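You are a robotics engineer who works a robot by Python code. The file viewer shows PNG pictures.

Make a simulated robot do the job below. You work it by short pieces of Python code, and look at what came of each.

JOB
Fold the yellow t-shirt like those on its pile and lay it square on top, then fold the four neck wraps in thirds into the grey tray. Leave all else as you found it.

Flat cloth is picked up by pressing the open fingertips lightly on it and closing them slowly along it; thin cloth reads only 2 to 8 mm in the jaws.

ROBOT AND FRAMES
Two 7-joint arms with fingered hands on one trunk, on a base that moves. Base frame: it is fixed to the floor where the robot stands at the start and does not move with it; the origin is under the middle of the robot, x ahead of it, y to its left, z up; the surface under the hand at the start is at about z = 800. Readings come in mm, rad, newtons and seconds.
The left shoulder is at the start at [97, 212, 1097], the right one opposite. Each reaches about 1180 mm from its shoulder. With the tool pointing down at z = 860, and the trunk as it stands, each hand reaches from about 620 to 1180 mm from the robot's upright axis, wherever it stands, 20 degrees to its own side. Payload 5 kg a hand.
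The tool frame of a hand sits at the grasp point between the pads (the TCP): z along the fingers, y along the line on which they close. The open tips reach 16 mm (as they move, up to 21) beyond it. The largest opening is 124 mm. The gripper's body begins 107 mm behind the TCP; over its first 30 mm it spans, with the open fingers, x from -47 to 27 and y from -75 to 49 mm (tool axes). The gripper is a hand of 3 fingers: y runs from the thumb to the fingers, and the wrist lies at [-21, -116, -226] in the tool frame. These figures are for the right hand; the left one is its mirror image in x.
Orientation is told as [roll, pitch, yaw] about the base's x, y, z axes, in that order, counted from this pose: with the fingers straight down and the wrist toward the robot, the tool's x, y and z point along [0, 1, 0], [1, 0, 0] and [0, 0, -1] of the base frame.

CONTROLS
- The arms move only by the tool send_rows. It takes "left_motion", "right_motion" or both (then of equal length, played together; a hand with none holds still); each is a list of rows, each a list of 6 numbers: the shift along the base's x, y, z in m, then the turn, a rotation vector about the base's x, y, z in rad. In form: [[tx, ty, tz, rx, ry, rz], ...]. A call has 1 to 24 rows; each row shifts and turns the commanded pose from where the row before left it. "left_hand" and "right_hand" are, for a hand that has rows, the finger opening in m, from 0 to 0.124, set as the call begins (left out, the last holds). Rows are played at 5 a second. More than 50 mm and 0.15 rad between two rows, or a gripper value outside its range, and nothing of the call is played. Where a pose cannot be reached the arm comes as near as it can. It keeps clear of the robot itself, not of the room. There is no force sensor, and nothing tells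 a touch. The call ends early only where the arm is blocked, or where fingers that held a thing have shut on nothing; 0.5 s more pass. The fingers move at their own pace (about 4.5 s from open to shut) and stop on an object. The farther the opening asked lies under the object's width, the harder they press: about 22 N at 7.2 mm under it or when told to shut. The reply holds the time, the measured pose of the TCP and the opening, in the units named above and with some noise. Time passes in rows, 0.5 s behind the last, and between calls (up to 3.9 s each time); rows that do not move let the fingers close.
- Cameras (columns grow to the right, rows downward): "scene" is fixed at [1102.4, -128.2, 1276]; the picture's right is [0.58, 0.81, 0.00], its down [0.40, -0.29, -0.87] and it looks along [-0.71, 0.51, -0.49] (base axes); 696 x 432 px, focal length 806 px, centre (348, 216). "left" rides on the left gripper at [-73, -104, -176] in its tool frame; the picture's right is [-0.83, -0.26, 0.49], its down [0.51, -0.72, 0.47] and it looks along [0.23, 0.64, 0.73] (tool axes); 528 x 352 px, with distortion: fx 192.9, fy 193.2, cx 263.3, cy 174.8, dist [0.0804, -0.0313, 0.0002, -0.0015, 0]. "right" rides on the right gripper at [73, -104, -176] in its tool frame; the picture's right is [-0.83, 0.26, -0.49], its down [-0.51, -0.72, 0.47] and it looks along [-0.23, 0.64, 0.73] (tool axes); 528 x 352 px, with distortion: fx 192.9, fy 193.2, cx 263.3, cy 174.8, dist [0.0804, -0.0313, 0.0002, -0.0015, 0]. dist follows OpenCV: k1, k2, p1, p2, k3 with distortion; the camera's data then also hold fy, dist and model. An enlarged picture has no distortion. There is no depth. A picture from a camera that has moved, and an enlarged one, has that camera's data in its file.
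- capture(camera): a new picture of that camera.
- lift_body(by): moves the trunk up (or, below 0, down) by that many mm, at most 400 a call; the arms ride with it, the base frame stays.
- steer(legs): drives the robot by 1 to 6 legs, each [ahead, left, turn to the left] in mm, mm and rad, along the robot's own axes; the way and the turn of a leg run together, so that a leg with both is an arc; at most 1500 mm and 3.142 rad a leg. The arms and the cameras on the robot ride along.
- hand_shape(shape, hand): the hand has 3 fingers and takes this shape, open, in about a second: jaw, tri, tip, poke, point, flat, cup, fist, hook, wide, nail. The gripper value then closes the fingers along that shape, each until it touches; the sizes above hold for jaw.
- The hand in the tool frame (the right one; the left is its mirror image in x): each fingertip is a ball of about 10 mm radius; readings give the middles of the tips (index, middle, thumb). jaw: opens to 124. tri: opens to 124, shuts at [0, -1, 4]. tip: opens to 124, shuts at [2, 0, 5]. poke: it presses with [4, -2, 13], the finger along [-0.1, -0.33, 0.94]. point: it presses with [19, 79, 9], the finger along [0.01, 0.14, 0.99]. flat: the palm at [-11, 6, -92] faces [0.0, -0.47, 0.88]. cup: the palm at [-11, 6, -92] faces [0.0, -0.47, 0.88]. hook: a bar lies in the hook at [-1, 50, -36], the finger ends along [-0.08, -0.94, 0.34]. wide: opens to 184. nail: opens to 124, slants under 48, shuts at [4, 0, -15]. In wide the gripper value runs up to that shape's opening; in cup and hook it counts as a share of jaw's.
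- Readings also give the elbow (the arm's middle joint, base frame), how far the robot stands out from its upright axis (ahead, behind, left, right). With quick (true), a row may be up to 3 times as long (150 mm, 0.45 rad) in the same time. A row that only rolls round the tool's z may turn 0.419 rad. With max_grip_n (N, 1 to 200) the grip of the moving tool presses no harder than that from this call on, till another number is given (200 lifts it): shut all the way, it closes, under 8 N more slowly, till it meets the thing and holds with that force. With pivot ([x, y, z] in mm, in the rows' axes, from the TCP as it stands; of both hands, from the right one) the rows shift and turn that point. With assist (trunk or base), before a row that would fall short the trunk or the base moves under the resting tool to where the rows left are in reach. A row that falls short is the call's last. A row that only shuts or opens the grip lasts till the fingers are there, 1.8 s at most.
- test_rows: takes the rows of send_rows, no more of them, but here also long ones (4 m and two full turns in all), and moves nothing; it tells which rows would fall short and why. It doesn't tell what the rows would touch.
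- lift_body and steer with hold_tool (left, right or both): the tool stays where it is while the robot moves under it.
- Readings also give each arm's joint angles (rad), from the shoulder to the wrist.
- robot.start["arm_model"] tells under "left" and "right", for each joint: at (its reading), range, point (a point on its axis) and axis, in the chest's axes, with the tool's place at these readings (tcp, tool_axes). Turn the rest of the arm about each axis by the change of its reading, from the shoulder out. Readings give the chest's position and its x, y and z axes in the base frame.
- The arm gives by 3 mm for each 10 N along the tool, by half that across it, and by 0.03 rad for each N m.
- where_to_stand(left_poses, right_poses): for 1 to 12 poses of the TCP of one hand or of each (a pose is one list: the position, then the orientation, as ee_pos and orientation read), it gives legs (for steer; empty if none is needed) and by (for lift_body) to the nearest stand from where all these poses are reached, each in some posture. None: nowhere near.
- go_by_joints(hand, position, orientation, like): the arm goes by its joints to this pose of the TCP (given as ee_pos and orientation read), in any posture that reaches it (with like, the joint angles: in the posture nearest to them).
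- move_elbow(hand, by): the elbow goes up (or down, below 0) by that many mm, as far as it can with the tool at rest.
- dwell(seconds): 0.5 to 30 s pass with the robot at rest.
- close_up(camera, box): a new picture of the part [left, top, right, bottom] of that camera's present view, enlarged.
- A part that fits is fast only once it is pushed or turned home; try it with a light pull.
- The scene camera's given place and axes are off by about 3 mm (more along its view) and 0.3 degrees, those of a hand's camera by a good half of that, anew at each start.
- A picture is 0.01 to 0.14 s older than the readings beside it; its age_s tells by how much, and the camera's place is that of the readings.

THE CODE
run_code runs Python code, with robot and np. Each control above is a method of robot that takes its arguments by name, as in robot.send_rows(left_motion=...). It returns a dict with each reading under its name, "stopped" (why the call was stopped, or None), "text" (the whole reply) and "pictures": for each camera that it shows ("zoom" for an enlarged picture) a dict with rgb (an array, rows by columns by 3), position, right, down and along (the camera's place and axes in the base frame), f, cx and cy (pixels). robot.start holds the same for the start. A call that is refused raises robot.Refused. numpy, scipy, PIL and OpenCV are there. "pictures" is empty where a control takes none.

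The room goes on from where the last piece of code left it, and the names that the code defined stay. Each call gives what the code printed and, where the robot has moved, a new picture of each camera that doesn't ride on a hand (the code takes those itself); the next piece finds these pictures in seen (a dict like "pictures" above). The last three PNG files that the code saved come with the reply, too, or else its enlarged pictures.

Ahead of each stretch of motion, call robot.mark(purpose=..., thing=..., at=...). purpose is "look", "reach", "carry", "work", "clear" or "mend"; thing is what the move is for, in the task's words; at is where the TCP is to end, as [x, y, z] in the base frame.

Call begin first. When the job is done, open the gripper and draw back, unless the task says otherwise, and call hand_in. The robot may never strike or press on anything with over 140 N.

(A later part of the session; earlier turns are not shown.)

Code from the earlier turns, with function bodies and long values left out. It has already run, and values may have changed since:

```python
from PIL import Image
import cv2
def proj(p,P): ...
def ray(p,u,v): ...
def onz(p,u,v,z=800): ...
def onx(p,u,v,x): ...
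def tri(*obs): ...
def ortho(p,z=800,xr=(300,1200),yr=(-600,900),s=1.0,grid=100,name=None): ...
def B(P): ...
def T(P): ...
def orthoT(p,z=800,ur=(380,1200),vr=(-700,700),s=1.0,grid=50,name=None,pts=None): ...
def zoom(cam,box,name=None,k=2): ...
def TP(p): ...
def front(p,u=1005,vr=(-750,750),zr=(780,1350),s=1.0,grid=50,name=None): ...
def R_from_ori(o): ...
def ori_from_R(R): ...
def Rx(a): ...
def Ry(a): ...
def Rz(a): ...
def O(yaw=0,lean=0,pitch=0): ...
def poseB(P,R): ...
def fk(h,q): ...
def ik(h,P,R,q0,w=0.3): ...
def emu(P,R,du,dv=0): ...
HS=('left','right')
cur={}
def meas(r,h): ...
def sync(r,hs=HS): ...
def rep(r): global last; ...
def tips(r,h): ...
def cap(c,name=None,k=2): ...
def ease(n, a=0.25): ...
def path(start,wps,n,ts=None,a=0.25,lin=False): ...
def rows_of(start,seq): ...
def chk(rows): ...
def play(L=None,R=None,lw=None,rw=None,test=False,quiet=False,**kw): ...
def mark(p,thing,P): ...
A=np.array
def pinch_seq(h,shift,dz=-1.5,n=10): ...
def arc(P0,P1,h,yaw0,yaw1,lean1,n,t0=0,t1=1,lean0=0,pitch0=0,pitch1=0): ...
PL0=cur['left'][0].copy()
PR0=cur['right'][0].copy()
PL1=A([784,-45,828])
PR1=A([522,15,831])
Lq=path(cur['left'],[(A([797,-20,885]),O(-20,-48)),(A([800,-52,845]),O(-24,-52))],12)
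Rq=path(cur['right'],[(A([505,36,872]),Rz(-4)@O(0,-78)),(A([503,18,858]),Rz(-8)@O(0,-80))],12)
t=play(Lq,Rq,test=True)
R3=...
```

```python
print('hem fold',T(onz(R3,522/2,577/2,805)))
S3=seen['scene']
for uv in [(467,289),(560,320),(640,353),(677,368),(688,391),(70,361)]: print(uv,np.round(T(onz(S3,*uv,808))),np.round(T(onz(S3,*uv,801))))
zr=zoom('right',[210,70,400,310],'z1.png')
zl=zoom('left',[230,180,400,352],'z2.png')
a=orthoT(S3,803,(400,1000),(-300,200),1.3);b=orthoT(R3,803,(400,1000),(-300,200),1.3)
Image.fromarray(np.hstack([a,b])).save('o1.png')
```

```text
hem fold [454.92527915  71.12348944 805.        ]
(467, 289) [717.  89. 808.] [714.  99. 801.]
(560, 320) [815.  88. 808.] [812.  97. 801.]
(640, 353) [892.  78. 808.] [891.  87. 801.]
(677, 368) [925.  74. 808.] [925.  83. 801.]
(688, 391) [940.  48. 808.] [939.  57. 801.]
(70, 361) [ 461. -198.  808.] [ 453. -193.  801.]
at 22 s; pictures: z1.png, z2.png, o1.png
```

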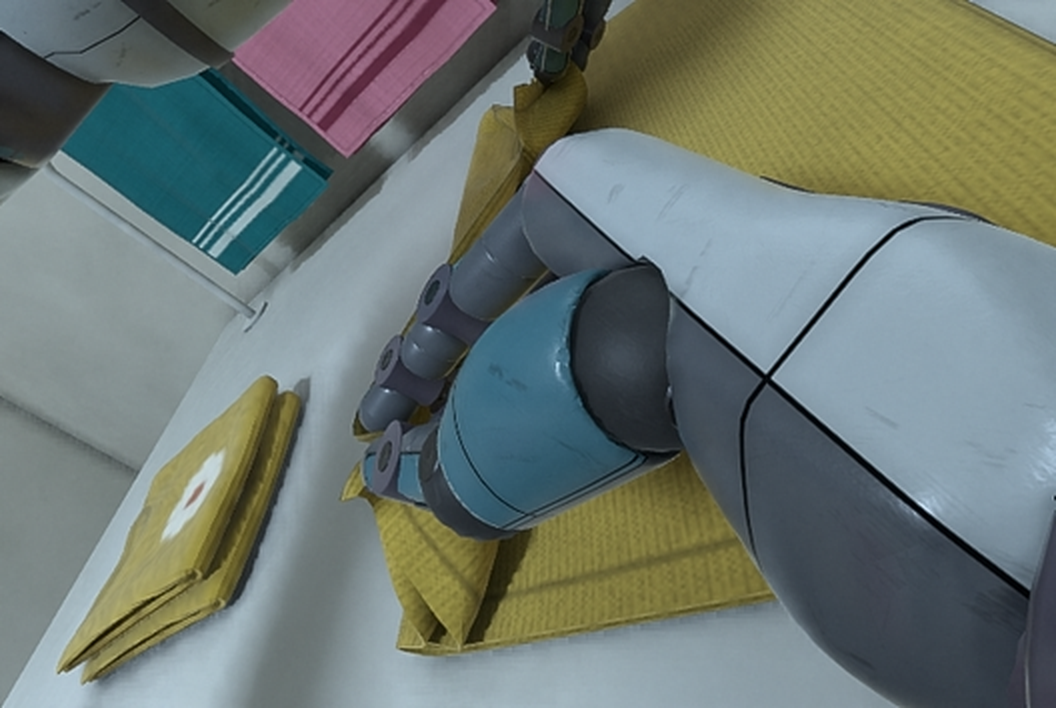

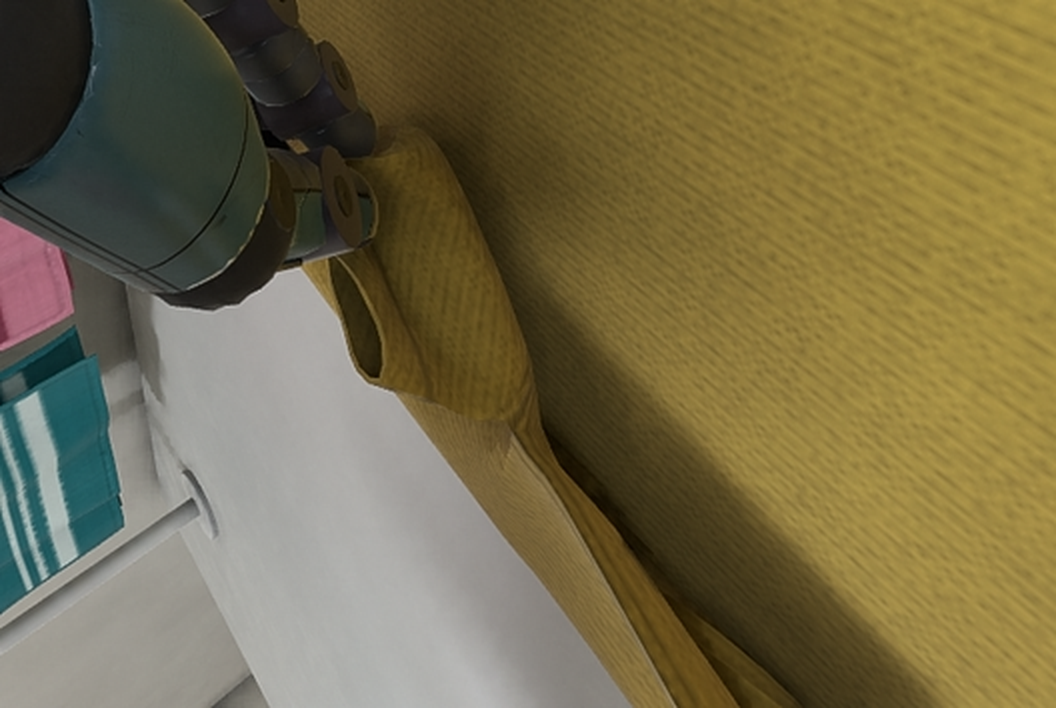

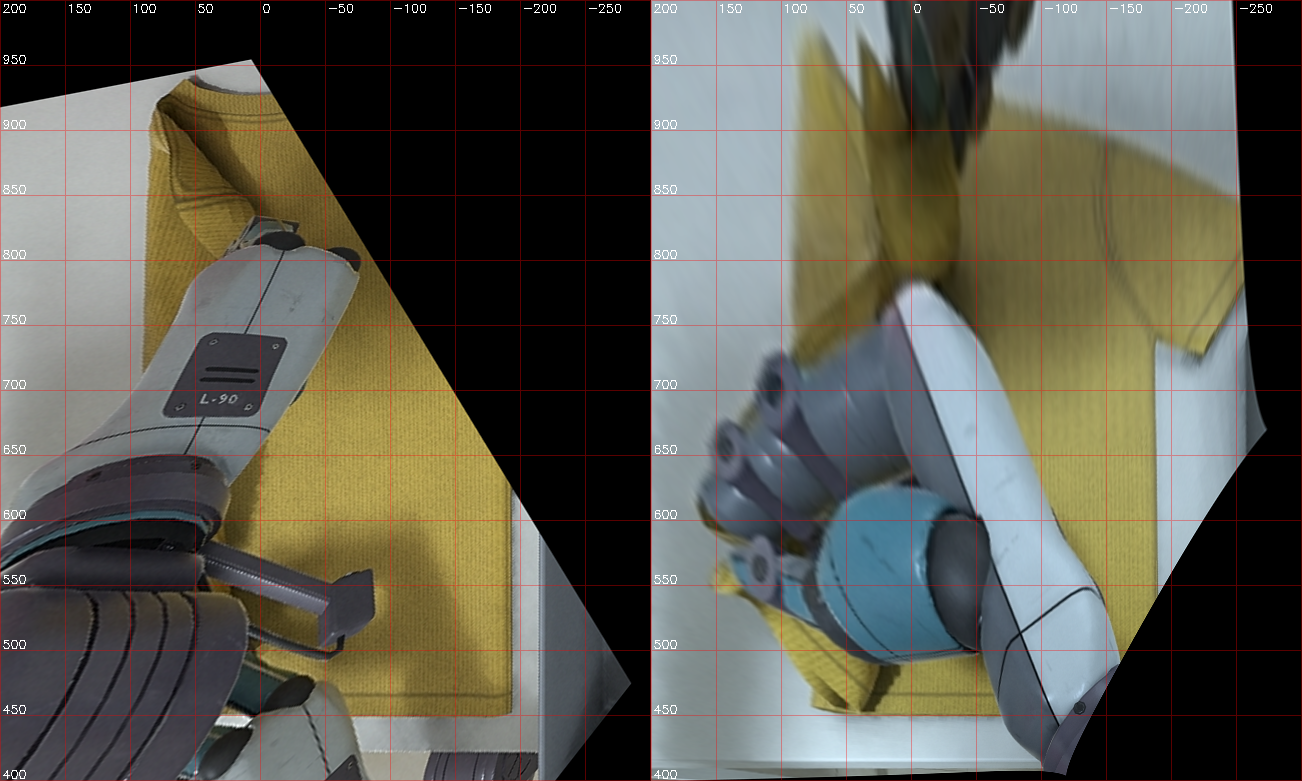

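```python
mark('clear','yellow t-shirt',[800,-40,930])
hold=lambda h,n:[cur[h]]*n
Lq=hold('left',4)+path(cur['left'],[(A([803,-85,858]),O(-22,-50)),(A([790,-70,930]),O(-12,-25))],10)
Rq=hold('right',4)+path(cur['right'],[(A([499,-20,868]),Rz(-8)@O(0,-76)),(A([500,-80,930]),O(0,-45))],10)
t=play(Lq,Rq,test=True)
if 'every row' in t['text']:
    r=play(Lq,Rq,lw=45,rw=45)
    z=zoom('scene',[200,120,696,428],'z1.png')
    R3=cap('right','r.png');L3=cap('left','l.png')
```

```text
{'left': (np.float64(17.3), np.float64(0.075)), 'right': (np.float64(17.8), np.float64(0.087))}
every row is in reach
left fingertips at the last pose, as now bent (base frame): [[759.0, 239.0, 922.0], [752.0, 259.0, 932.0], [740.0, 243.0, 928.0]]
right fingertips at the last pose, as now bent (base frame): [[493.0, 133.0, 934.0], [496.0, 115.0, 916.0], [480.0, 120.0, 928.0]]
t 26.4 stopped: None
  left [789.5 -69.7 929.7] err [-0.5  0.3 -0.3] [ 0.  -0.1 -0.1] w 45.6 elb [ 470.  261. 1089.] q [ 2.16  0.18 -1.4   1.35  0.82 -1.65  0.72]
  right [498.8 -81.6 930.7] err [-1.2 -1.6  0.7] [-0.1 -0.1 -0.1] w 44.0 elb [ 194. -655. 1039.] q [ 1.82  1.22 -1.23  2.44  0.96 -0.82  1.68]
at 26 s; pictures: scene, z1.png, r.png, l.png
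```

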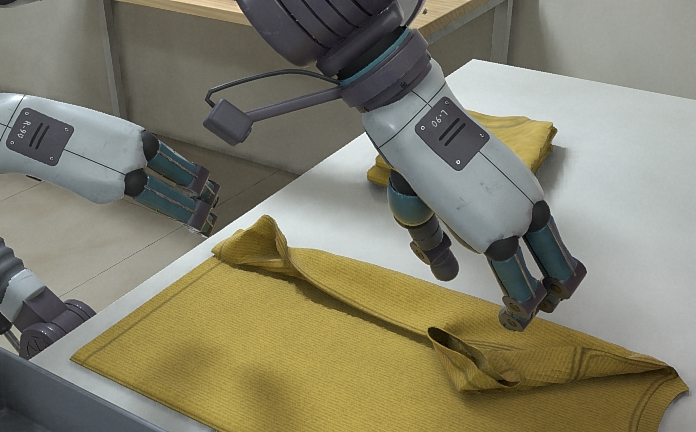

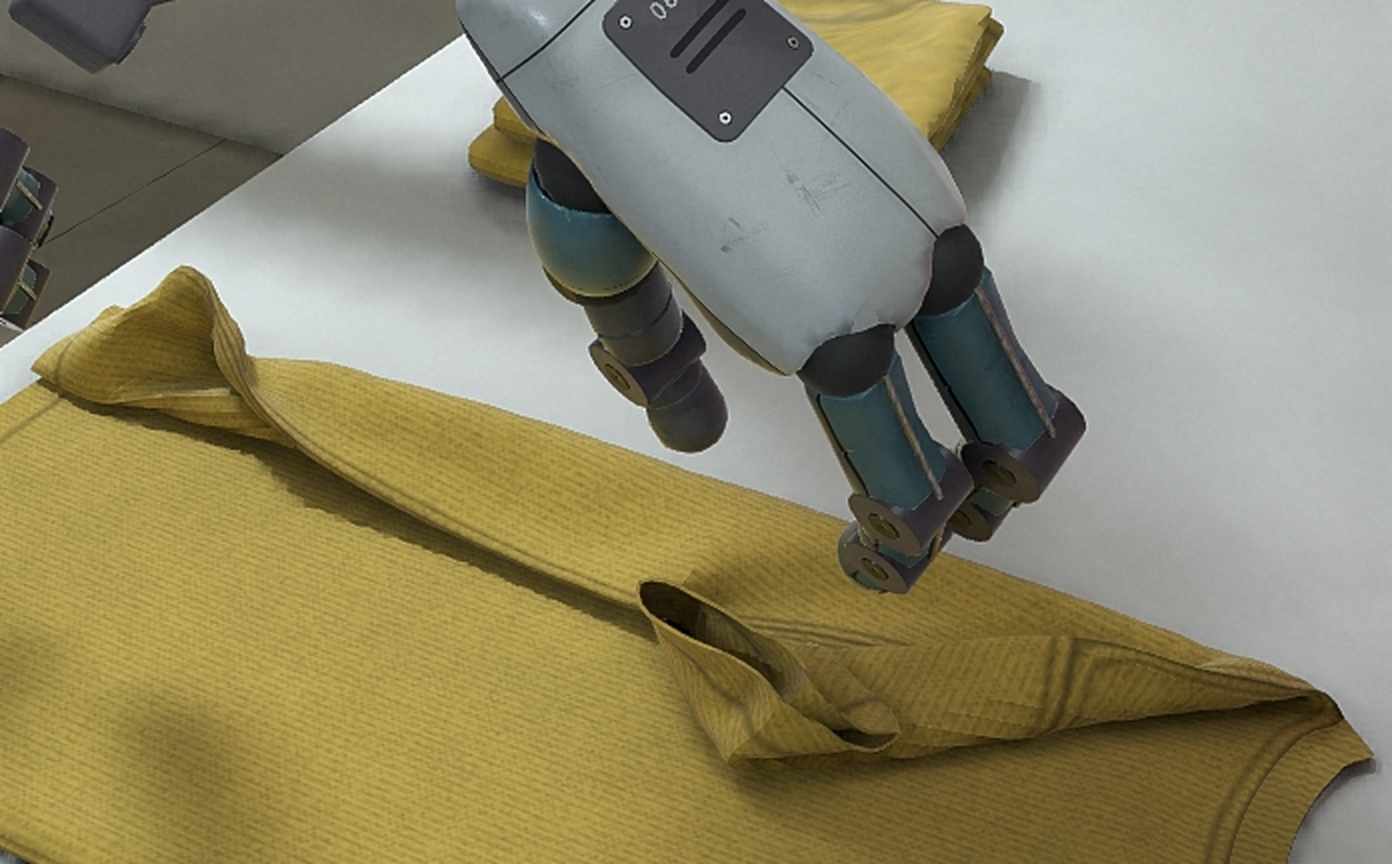

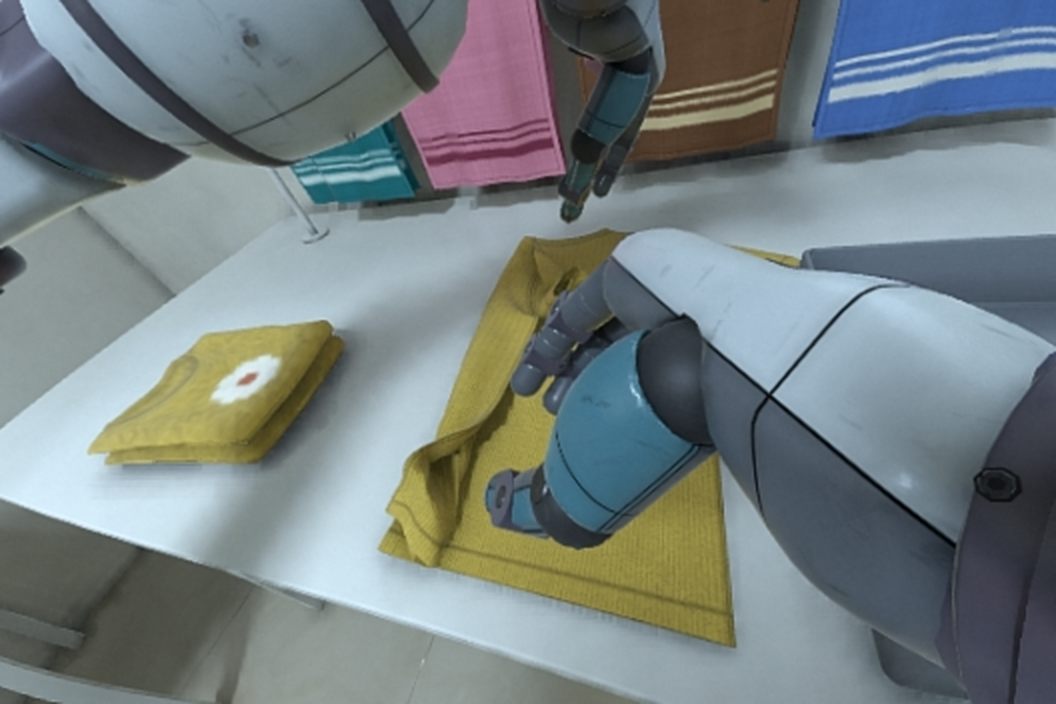

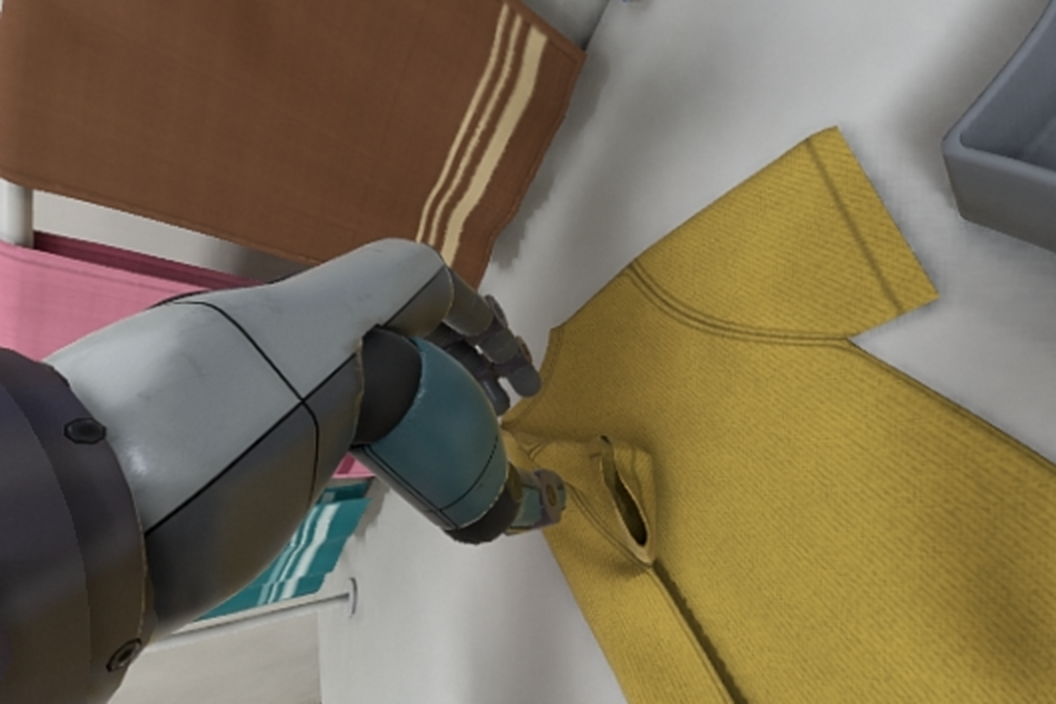

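```python
S3=seen['scene']
za=zoom('scene',[195,200,335,290]);zb=zoom('right',[175,205,265,295])
Image.fromarray(np.hstack([za['rgb'][:,:], cv2.resize(zb['rgb'],(int(zb['rgb'].shape[1]*432/zb['rgb'].shape[0]),432))])).resize((1800,int(1800*432/(696+zb['rgb'].shape[1]*432/zb['rgb'].shape[0]))),Image.LANCZOS).save('z1.png')
zc=zoom('scene',[410,290,696,420],'z2.png')
zd=zoom('left',[240,190,370,310],'z3.png')
```

```text
at 26 s; pictures: z1.png, z2.png, z3.png
```

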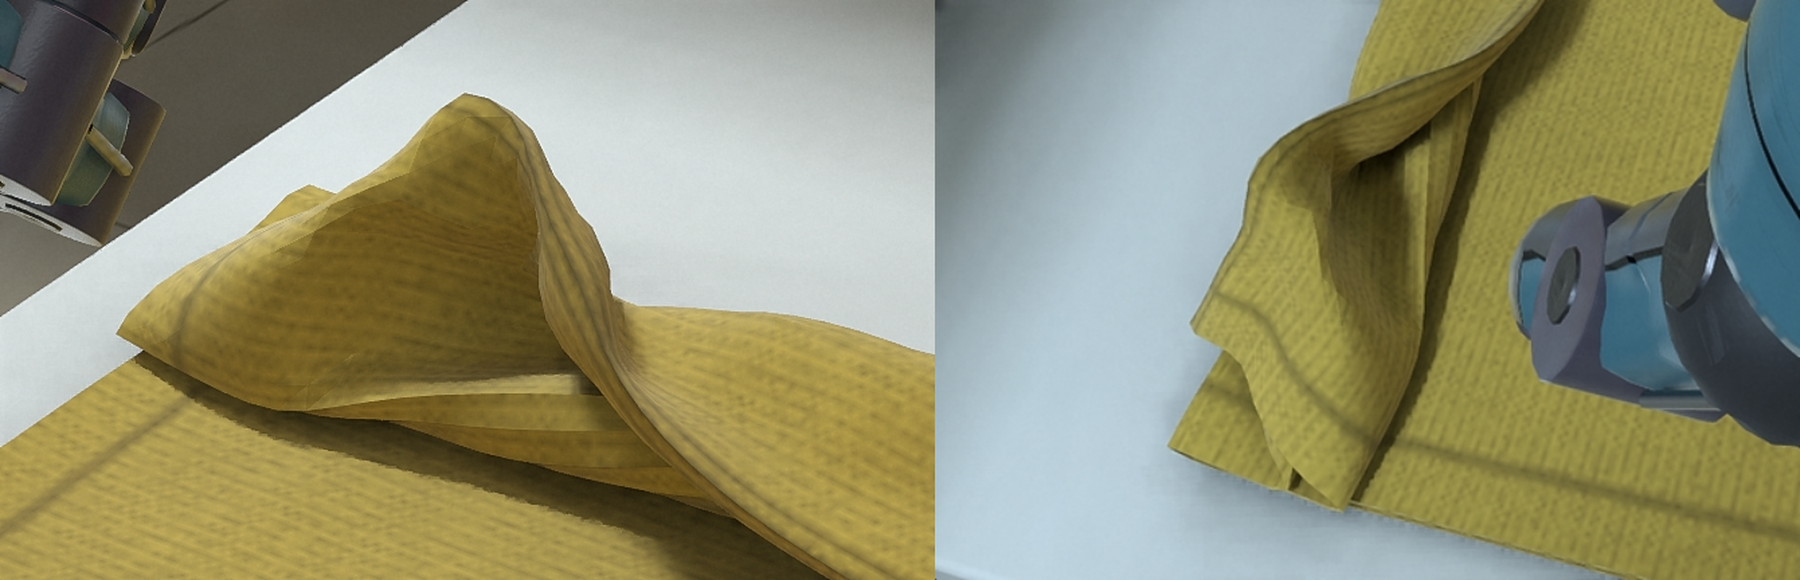

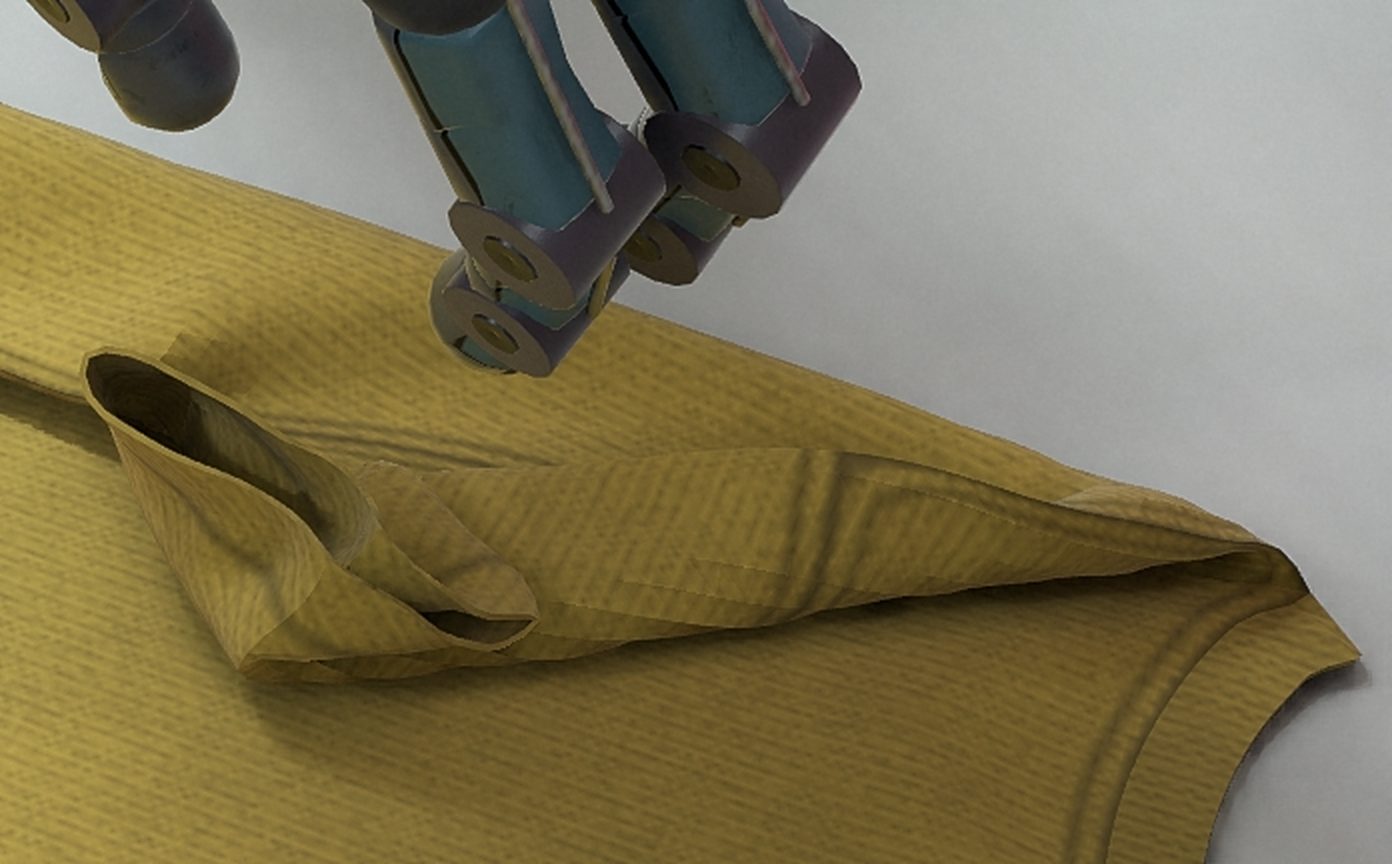

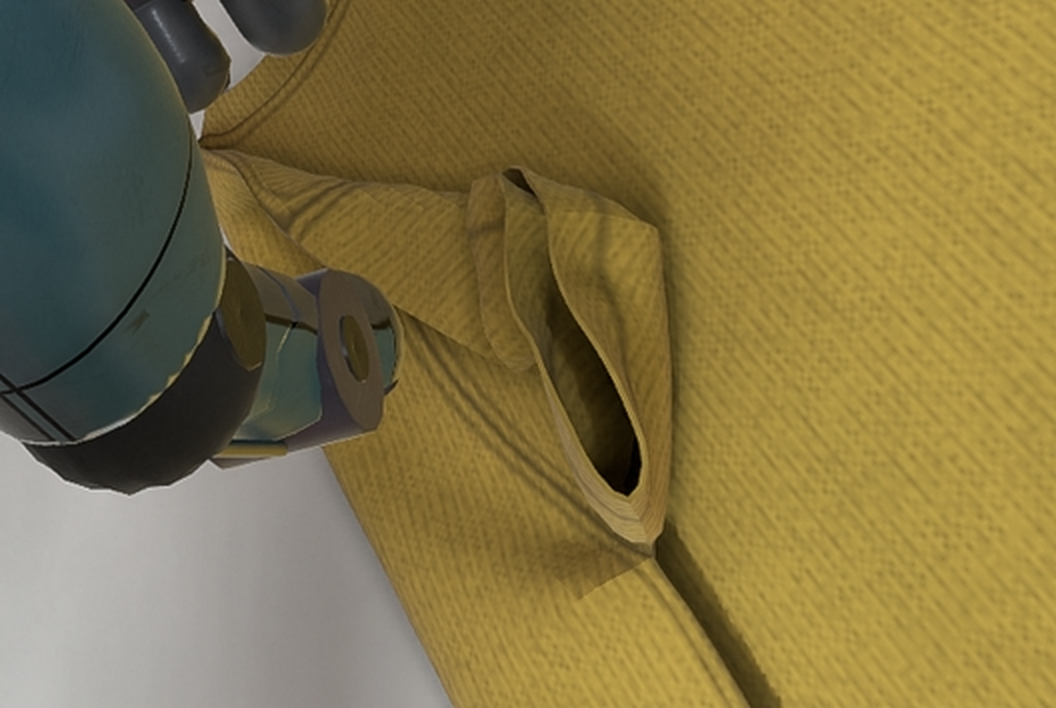

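```python
print(zb['rgb'].shape)
k1=935/696;k2=580/zb['rgb'].shape[0]
def ha(x,y): return (za,x/k1,y/k1)
def hb(x,y): return (zb,(x-935)/k2,y/k2)
for nm,a,b in [('corner',(308,187),(1192,322)),('peak',(485,98),(1262,155)),('bulge',(118,333),(1342,511)),('edge2',(560,340),(1420,75)),('edge3',(740,520),(1530,10))]:
    X,e=tri(ha(*a),hb(*b));print(nm,np.round(T(X)),e)
print('fold hem',np.round(T(onz(*hb(1170,446),803))))
for nm,a,b in [('cuff low',(88,365),(635,535)),('cuff tip',(535,622),(512,168)),('vertex',(243,670),(660,230)),('seam top',(830,452),(268,218)),('seam bot',(800,615),(335,185)),('tuck',(375,463),(520,368)),('shoulder',(1270,548),(203,148))]:
    X,e=tri((zc,a[0]/2,a[1]/2),(zd,b[0]/2,b[1]/2));print(nm,np.round(T(X)),e)
L3c=L3
a=orthoT(S3,812,(400,1000),(-300,200),1.3);b=orthoT(L3,802,(400,1000),(-300,200),1.3)
Image.fromarray(np.hstack([a,b])).save('o1.png')
```

```text
(354, 528, 3)
corner [470.  46. 833.] [8.9, 8.9]
peak [507.  40. 857.] [1.3, 1.3]
bulge [448.  13. 806.] [0.9, 0.9]
edge2 [542.  16. 838.] [5.1, 5.1]
edge3 [580.   6. 819.] [1.6, 1.6]
fold hem [453.  68. 803.]
cuff low [728. -23. 835.] [0.1, 0.1]
cuff tip [816. -38. 820.] [5.9, 5.9]
vertex [776. -61. 813.] [1.1, 1.1]
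seam top [852.  20. 839.] [1.5, 1.5]
seam bot [855.   8. 815.] [4.1, 4.1]
tuck [777.  -9. 821.] [2.6, 2.6]
shoulder [920.  63. 812.] [3.0, 3.0]
at 26 s; pictures: o1.png
```

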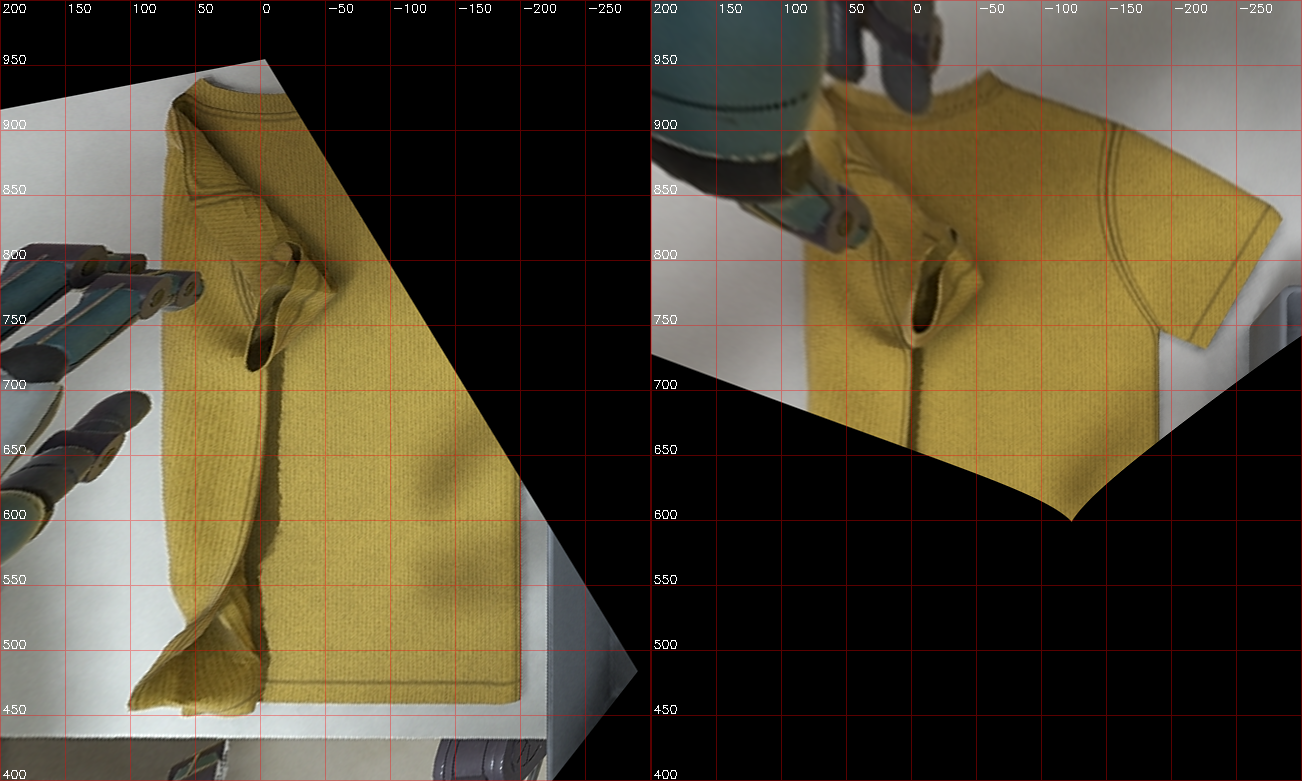

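```python
def at_tip(tip,R,loc): return (A(tip,float)-R@A(loc,float),R)
RLs=O(-85,25);RRs=O(90,20)
thumbL=[0.4,-50.5,3];fingR=[-4,50,5]
Lq=path(cur['left'],[at_tip([792,55,880],O(-60,10),thumbL),at_tip([798,48,832],RLs,thumbL)],16)
Rq=path(cur['right'],[at_tip([497,70,905],O(55,0),fingR),at_tip([497,105,870],O(80,14),fingR),at_tip([497,102,826],RRs,fingR)],18)
Lq=Lq+[Lq[-1]]*2
t=play(Lq,Rq,test=True)
def mintips(seq,locs): return [np.round([P+R@A(l,float) for l in locs]).tolist() for P,R in seq]
for x in mintips(Rq,[fingR,[0,-50,3]]): print(x)
```

```text
{'left': (np.float64(14.9), np.float64(0.117)), 'right': (np.float64(15.7), np.float64(0.13))}
every row is in reach
left fingertips at the last pose, as now bent (base frame): [[743.0, 285.0, 866.0], [765.0, 297.0, 865.0], [723.0, 342.0, 840.0]]
right fingertips at the last pose, as now bent (base frame): [[413.0, 267.0, 833.0], [434.0, 276.0, 833.0], [444.0, 214.0, 856.0]]
[[547.0, -74.0, 924.0], [447.0, -75.0, 927.0]]
[[543.0, -65.0, 925.0], [443.0, -71.0, 926.0]]
[[537.0, -52.0, 925.0], [438.0, -64.0, 924.0]]
[[530.0, -35.0, 926.0], [433.0, -56.0, 922.0]]
[[524.0, -17.0, 925.0], [429.0, -48.0, 920.0]]
[[518.0, -0.0, 923.0], [427.0, -41.0, 917.0]]
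[[513.0, 16.0, 921.0], [426.0, -34.0, 915.0]]
[[508.0, 31.0, 918.0], [427.0, -27.0, 912.0]]
[[504.0, 45.0, 914.0], [429.0, -21.0, 910.0]]
[[501.0, 58.0, 910.0], [433.0, -15.0, 909.0]]
[[497.0, 70.0, 905.0], [436.0, -10.0, 907.0]]
[[495.0, 83.0, 898.0], [444.0, -3.0, 906.0]]
[[495.0, 94.0, 890.0], [454.0, 4.0, 904.0]]
[[496.0, 102.0, 880.0], [466.0, 9.0, 901.0]]
[[497.0, 105.0, 868.0], [477.0, 11.0, 895.0]]
[[497.0, 104.0, 851.0], [485.0, 10.0, 882.0]]
[[497.0, 103.0, 835.0], [490.0, 9.0, 869.0]]
[[497.0, 102.0, 826.0], [493.0, 9.0, 862.0]]
at 26 s; pictures: scene
```

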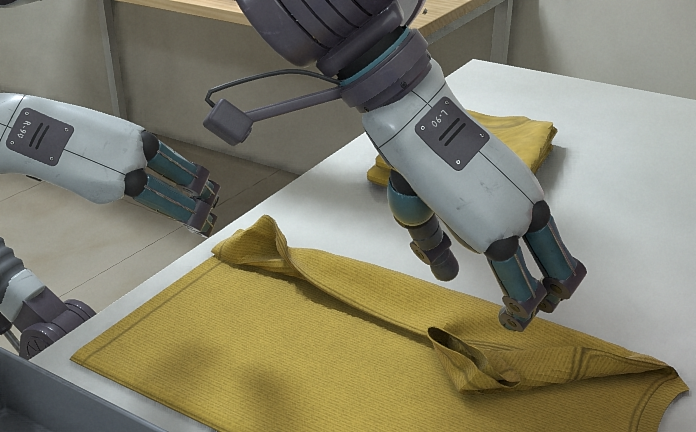

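```python
mark('mend','yellow t-shirt',Rq[-1][0])
r=play(Lq,Rq,lw=80,rw=80)
for h in HS: print(h,r[h+'_fingertips'],np.round(tips(r,h),1))
z=zoom('scene',[200,120,696,428],'z1.png')
R3=cap('right','r.png');L3=cap('left','l.png')
```

```text
t 30.4 stopped: None
  left [801.6   3.7 856.1] err [-0.4  0.1  0.1] [-0.1 -0.2  0.1] w 77.7 elb [410. 372. 928.] q [ 1.75  0.4  -0.87  1.1   1.9  -1.25 -1.06]
  right [492.1  56.  847.7] err [-0.9 -0.8 -0.1] [ 0.   0.2 -0.2] w 79.1 elb [ 441. -413. 1087.] q [ 2.17  0.5  -1.54  1.97  1.58 -1.3  -0.09]
left [[-9.0, 49.1, 4.7], [16.6, 48.4, 4.9], [0.2, -50.9, 2.8]] [[796.9 -43.3 872.9]
 [822.3 -40.7 871.5]
 [797.3  48.5 832.1]]
right [[8.4, 49.2, 4.9], [-15.2, 50.0, 4.3], [-0.3, -51.2, 3.7]] [[483.8 100.6 826.3]
 [507.4 101.4 826.5]
 [492.3   6.6 861.7]]
at 30 s; pictures: scene, z1.png, r.png, l.png
```

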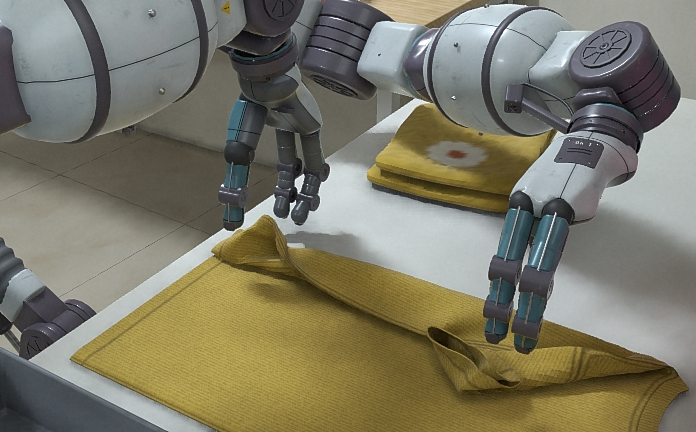

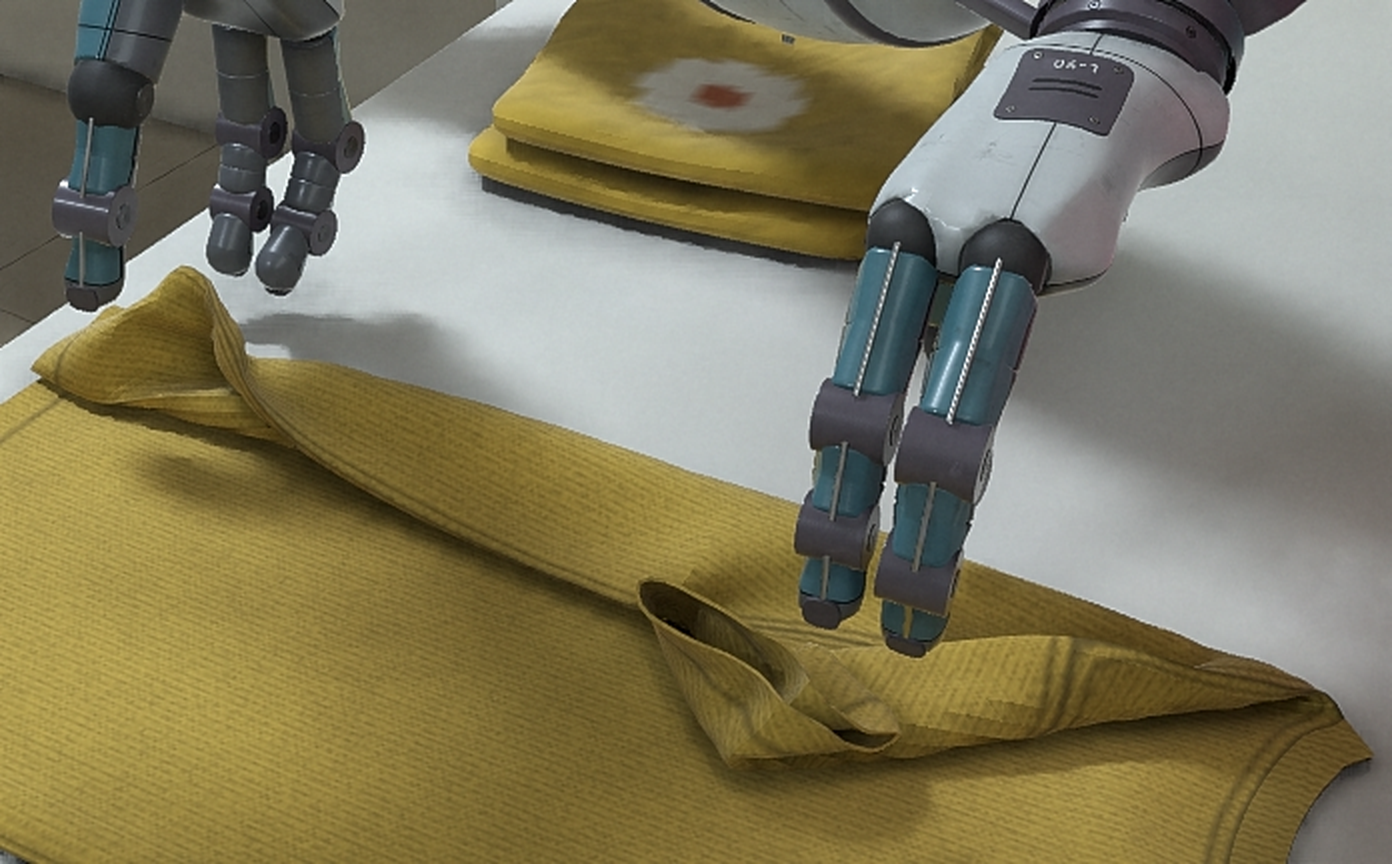

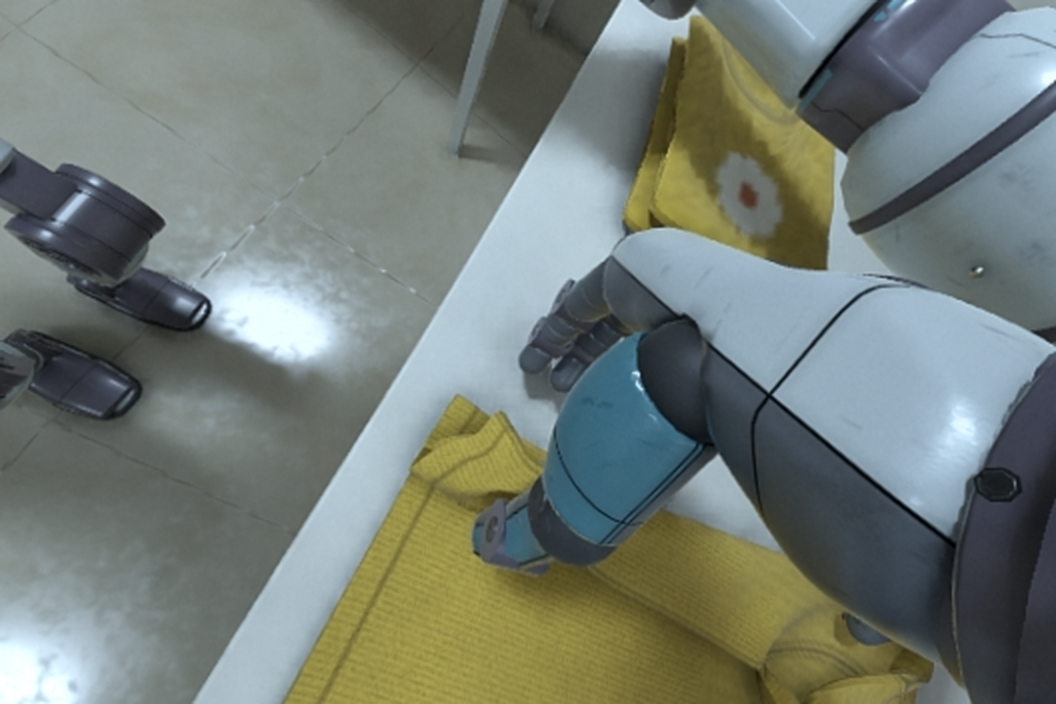

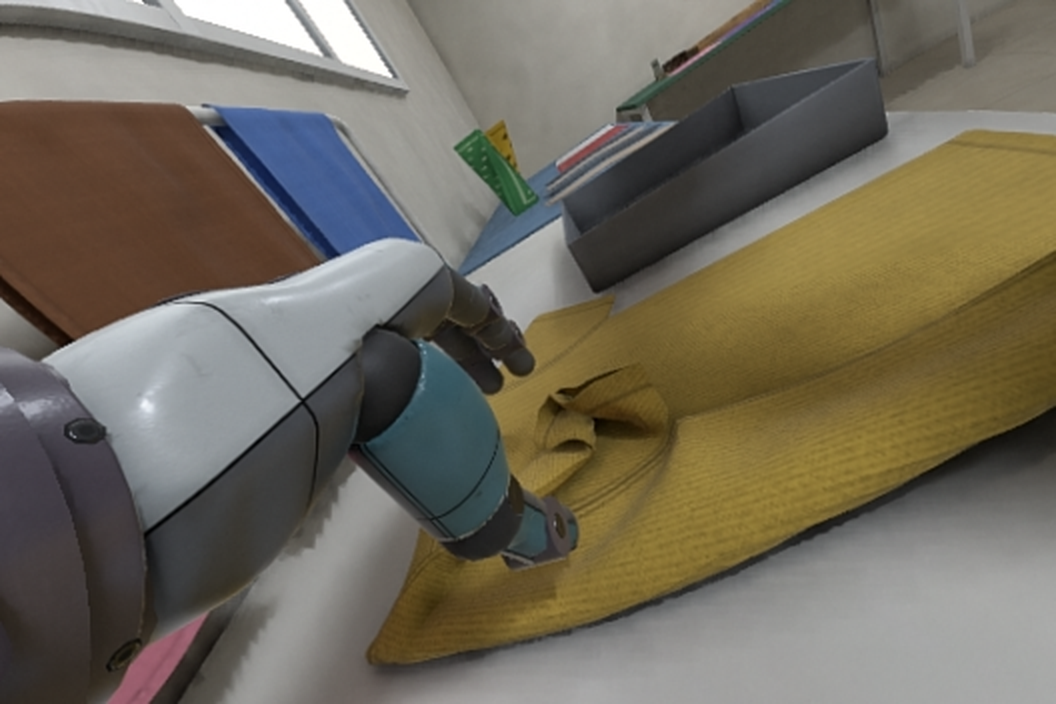

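```python
Lq=path(cur['left'],[at_tip([800,18,825],RLs,thumbL),at_tip([802,-20,825],O(-85,22),thumbL),at_tip([806,-55,827],O(-85,18),thumbL)],12)
Rq=path(cur['right'],[at_tip([491,60,825],RRs,fingR),at_tip([490,25,832],O(90,20),fingR),at_tip([491,-2,833],O(90,18),fingR)],12)
t=play(Lq,Rq,test=True)
mark('mend','yellow t-shirt',Rq[-1][0])
r=play(Lq,Rq)
z=zoom('scene',[130,160,626,432],'z1.png')
R3=cap('right','r.png');L3=cap('left','l.png')
```

```text
{'left': (np.float64(10.9), np.float64(0.021)), 'right': (np.float64(11.0), np.float64(0.013))}
every row is in reach
left fingertips at the last pose, as now bent (base frame): [[800.0, 176.0, 856.0], [822.0, 188.0, 856.0], [763.0, 265.0, 827.0]]
right fingertips at the last pose, as now bent (base frame): [[441.0, 183.0, 834.0], [463.0, 194.0, 834.0], [486.0, 100.0, 866.0]]
t 33.3 stopped: None
  left [ 810.  -101.7  845.9] err [-0.   0.3  0.5] [-0.1  0.2 -0.2] w 77.7 elb [443. 295. 950.] q [ 1.84  0.24 -0.97  1.01  1.78 -1.2  -0.96]
  right [486.1 -48.8 853.7] err [-0.9 -0.8  0.5] [ 0.   0.1 -0.2] w 79.1 elb [ 381. -513. 1081.] q [ 2.15  0.75 -1.5   2.1   1.63 -1.3  -0.21]
at 33 s; pictures: scene, z1.png, r.png, l.png
```

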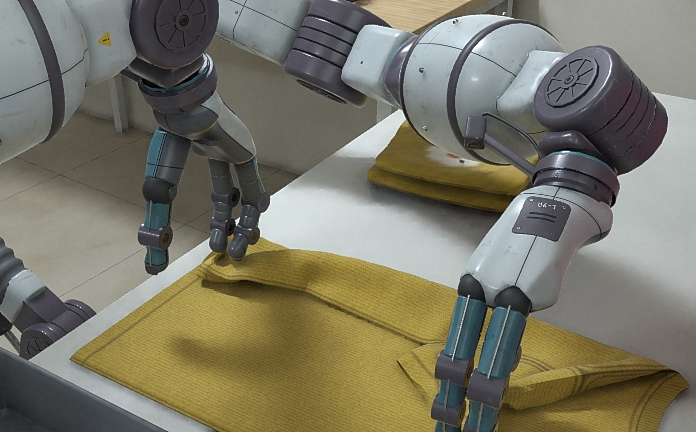

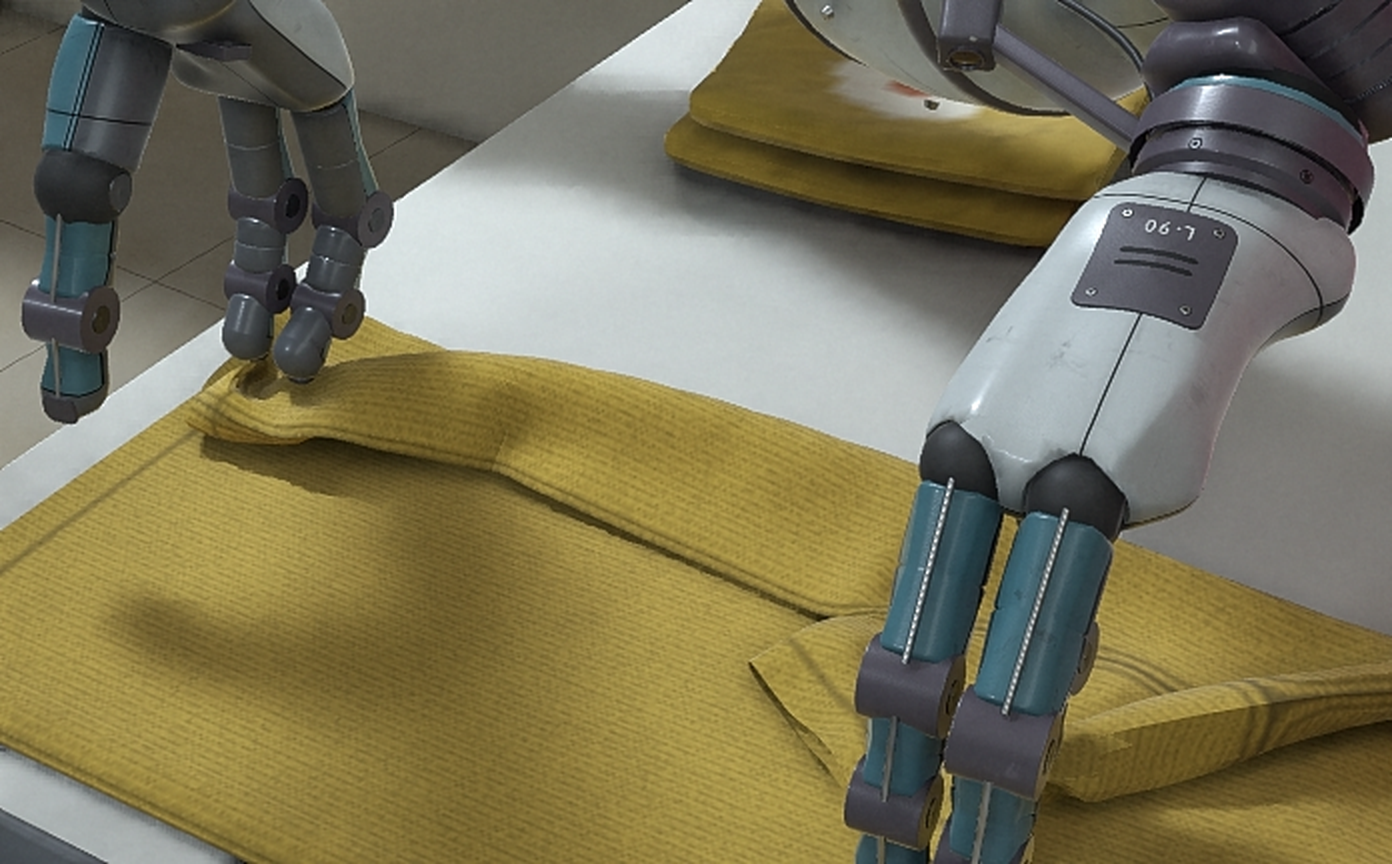

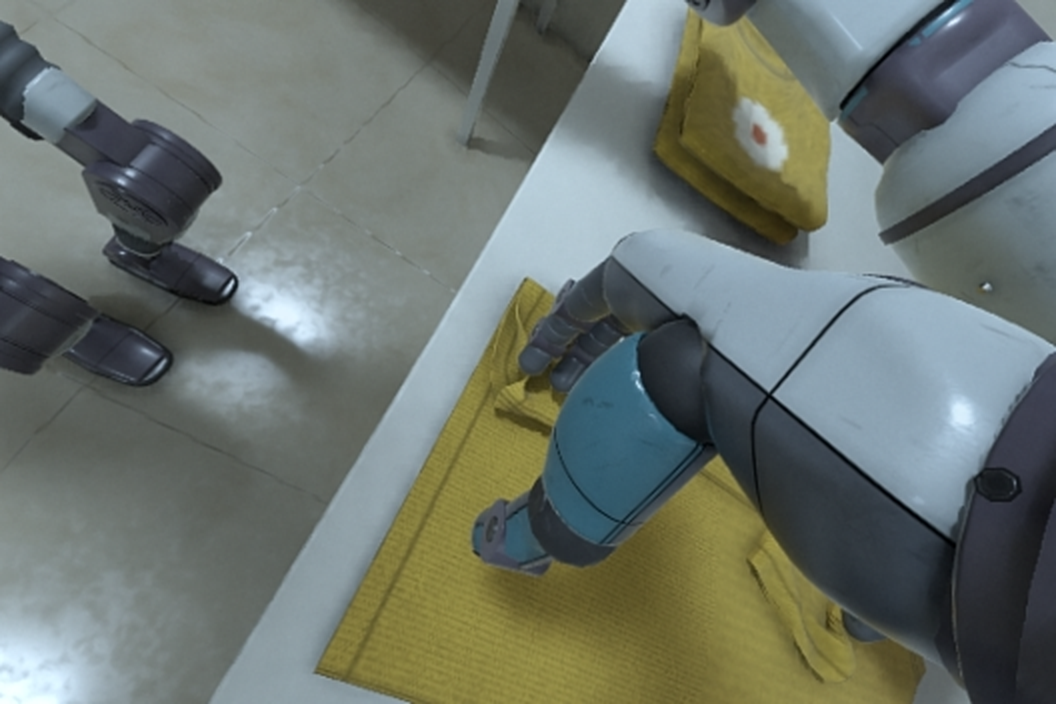

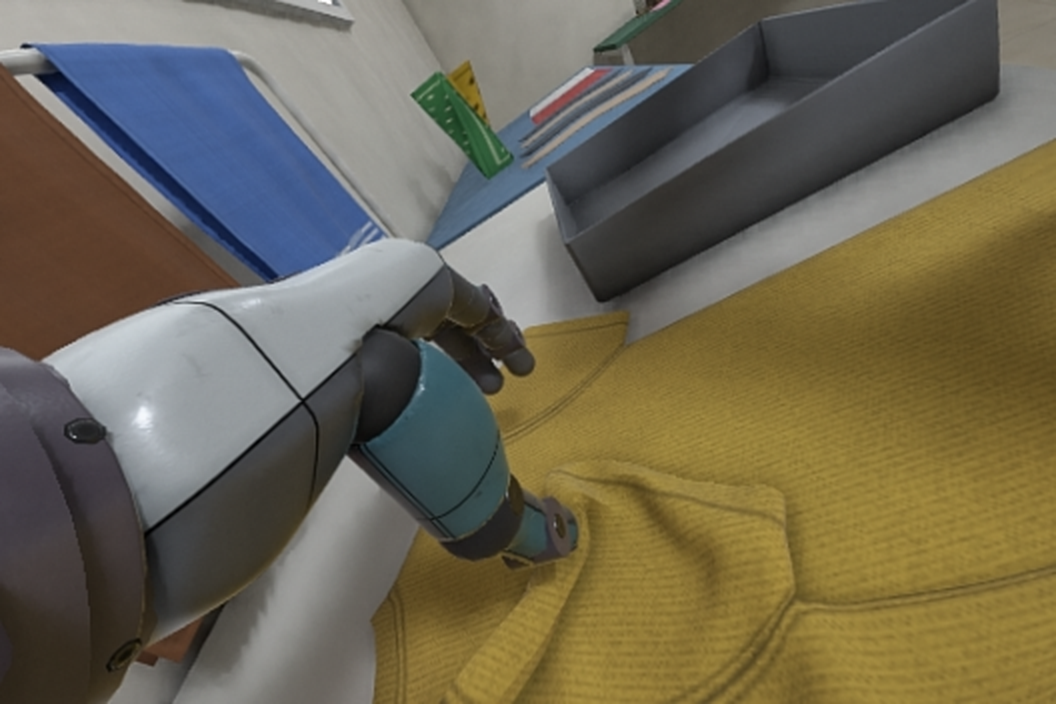

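```python
Lq=path(cur['left'],[at_tip([810,-62,819],O(-80,18),thumbL),at_tip([838,-92,818],O(-70,16),thumbL),at_tip([850,-100,850],O(-65,14),thumbL)],11)
Rq=path(cur['right'],[at_tip([488,-8,823],O(90,16),fingR),at_tip([472,-40,818],O(88,12),fingR),at_tip([468,-55,850],O(80,8),fingR)],11)
r=play(Lq,Rq)
z=zoom('scene',[130,160,626,432],'z1.png')
R3=cap('right','r.png');L3=cap('left','l.png')
```

```text
t 36.0 stopped: None
  left [ 871.2 -143.5  864.6] err [0.2 0.3 0.6] [-0.1 -0.1 -0.2] w 77.9 elb [462. 242. 995.] q [ 1.94  0.13 -1.05  0.85  1.61 -1.06 -0.61]
  right [ 454.7 -102.6  862.2] err [-0.7 -0.2  0.5] [ 0.1  0.  -0. ] w 79.1 elb [ 293. -599. 1072.] q [ 2.09  1.   -1.44  2.27  1.6  -1.13 -0.14]
at 36 s; pictures: scene, z1.png, r.png, l.png
```

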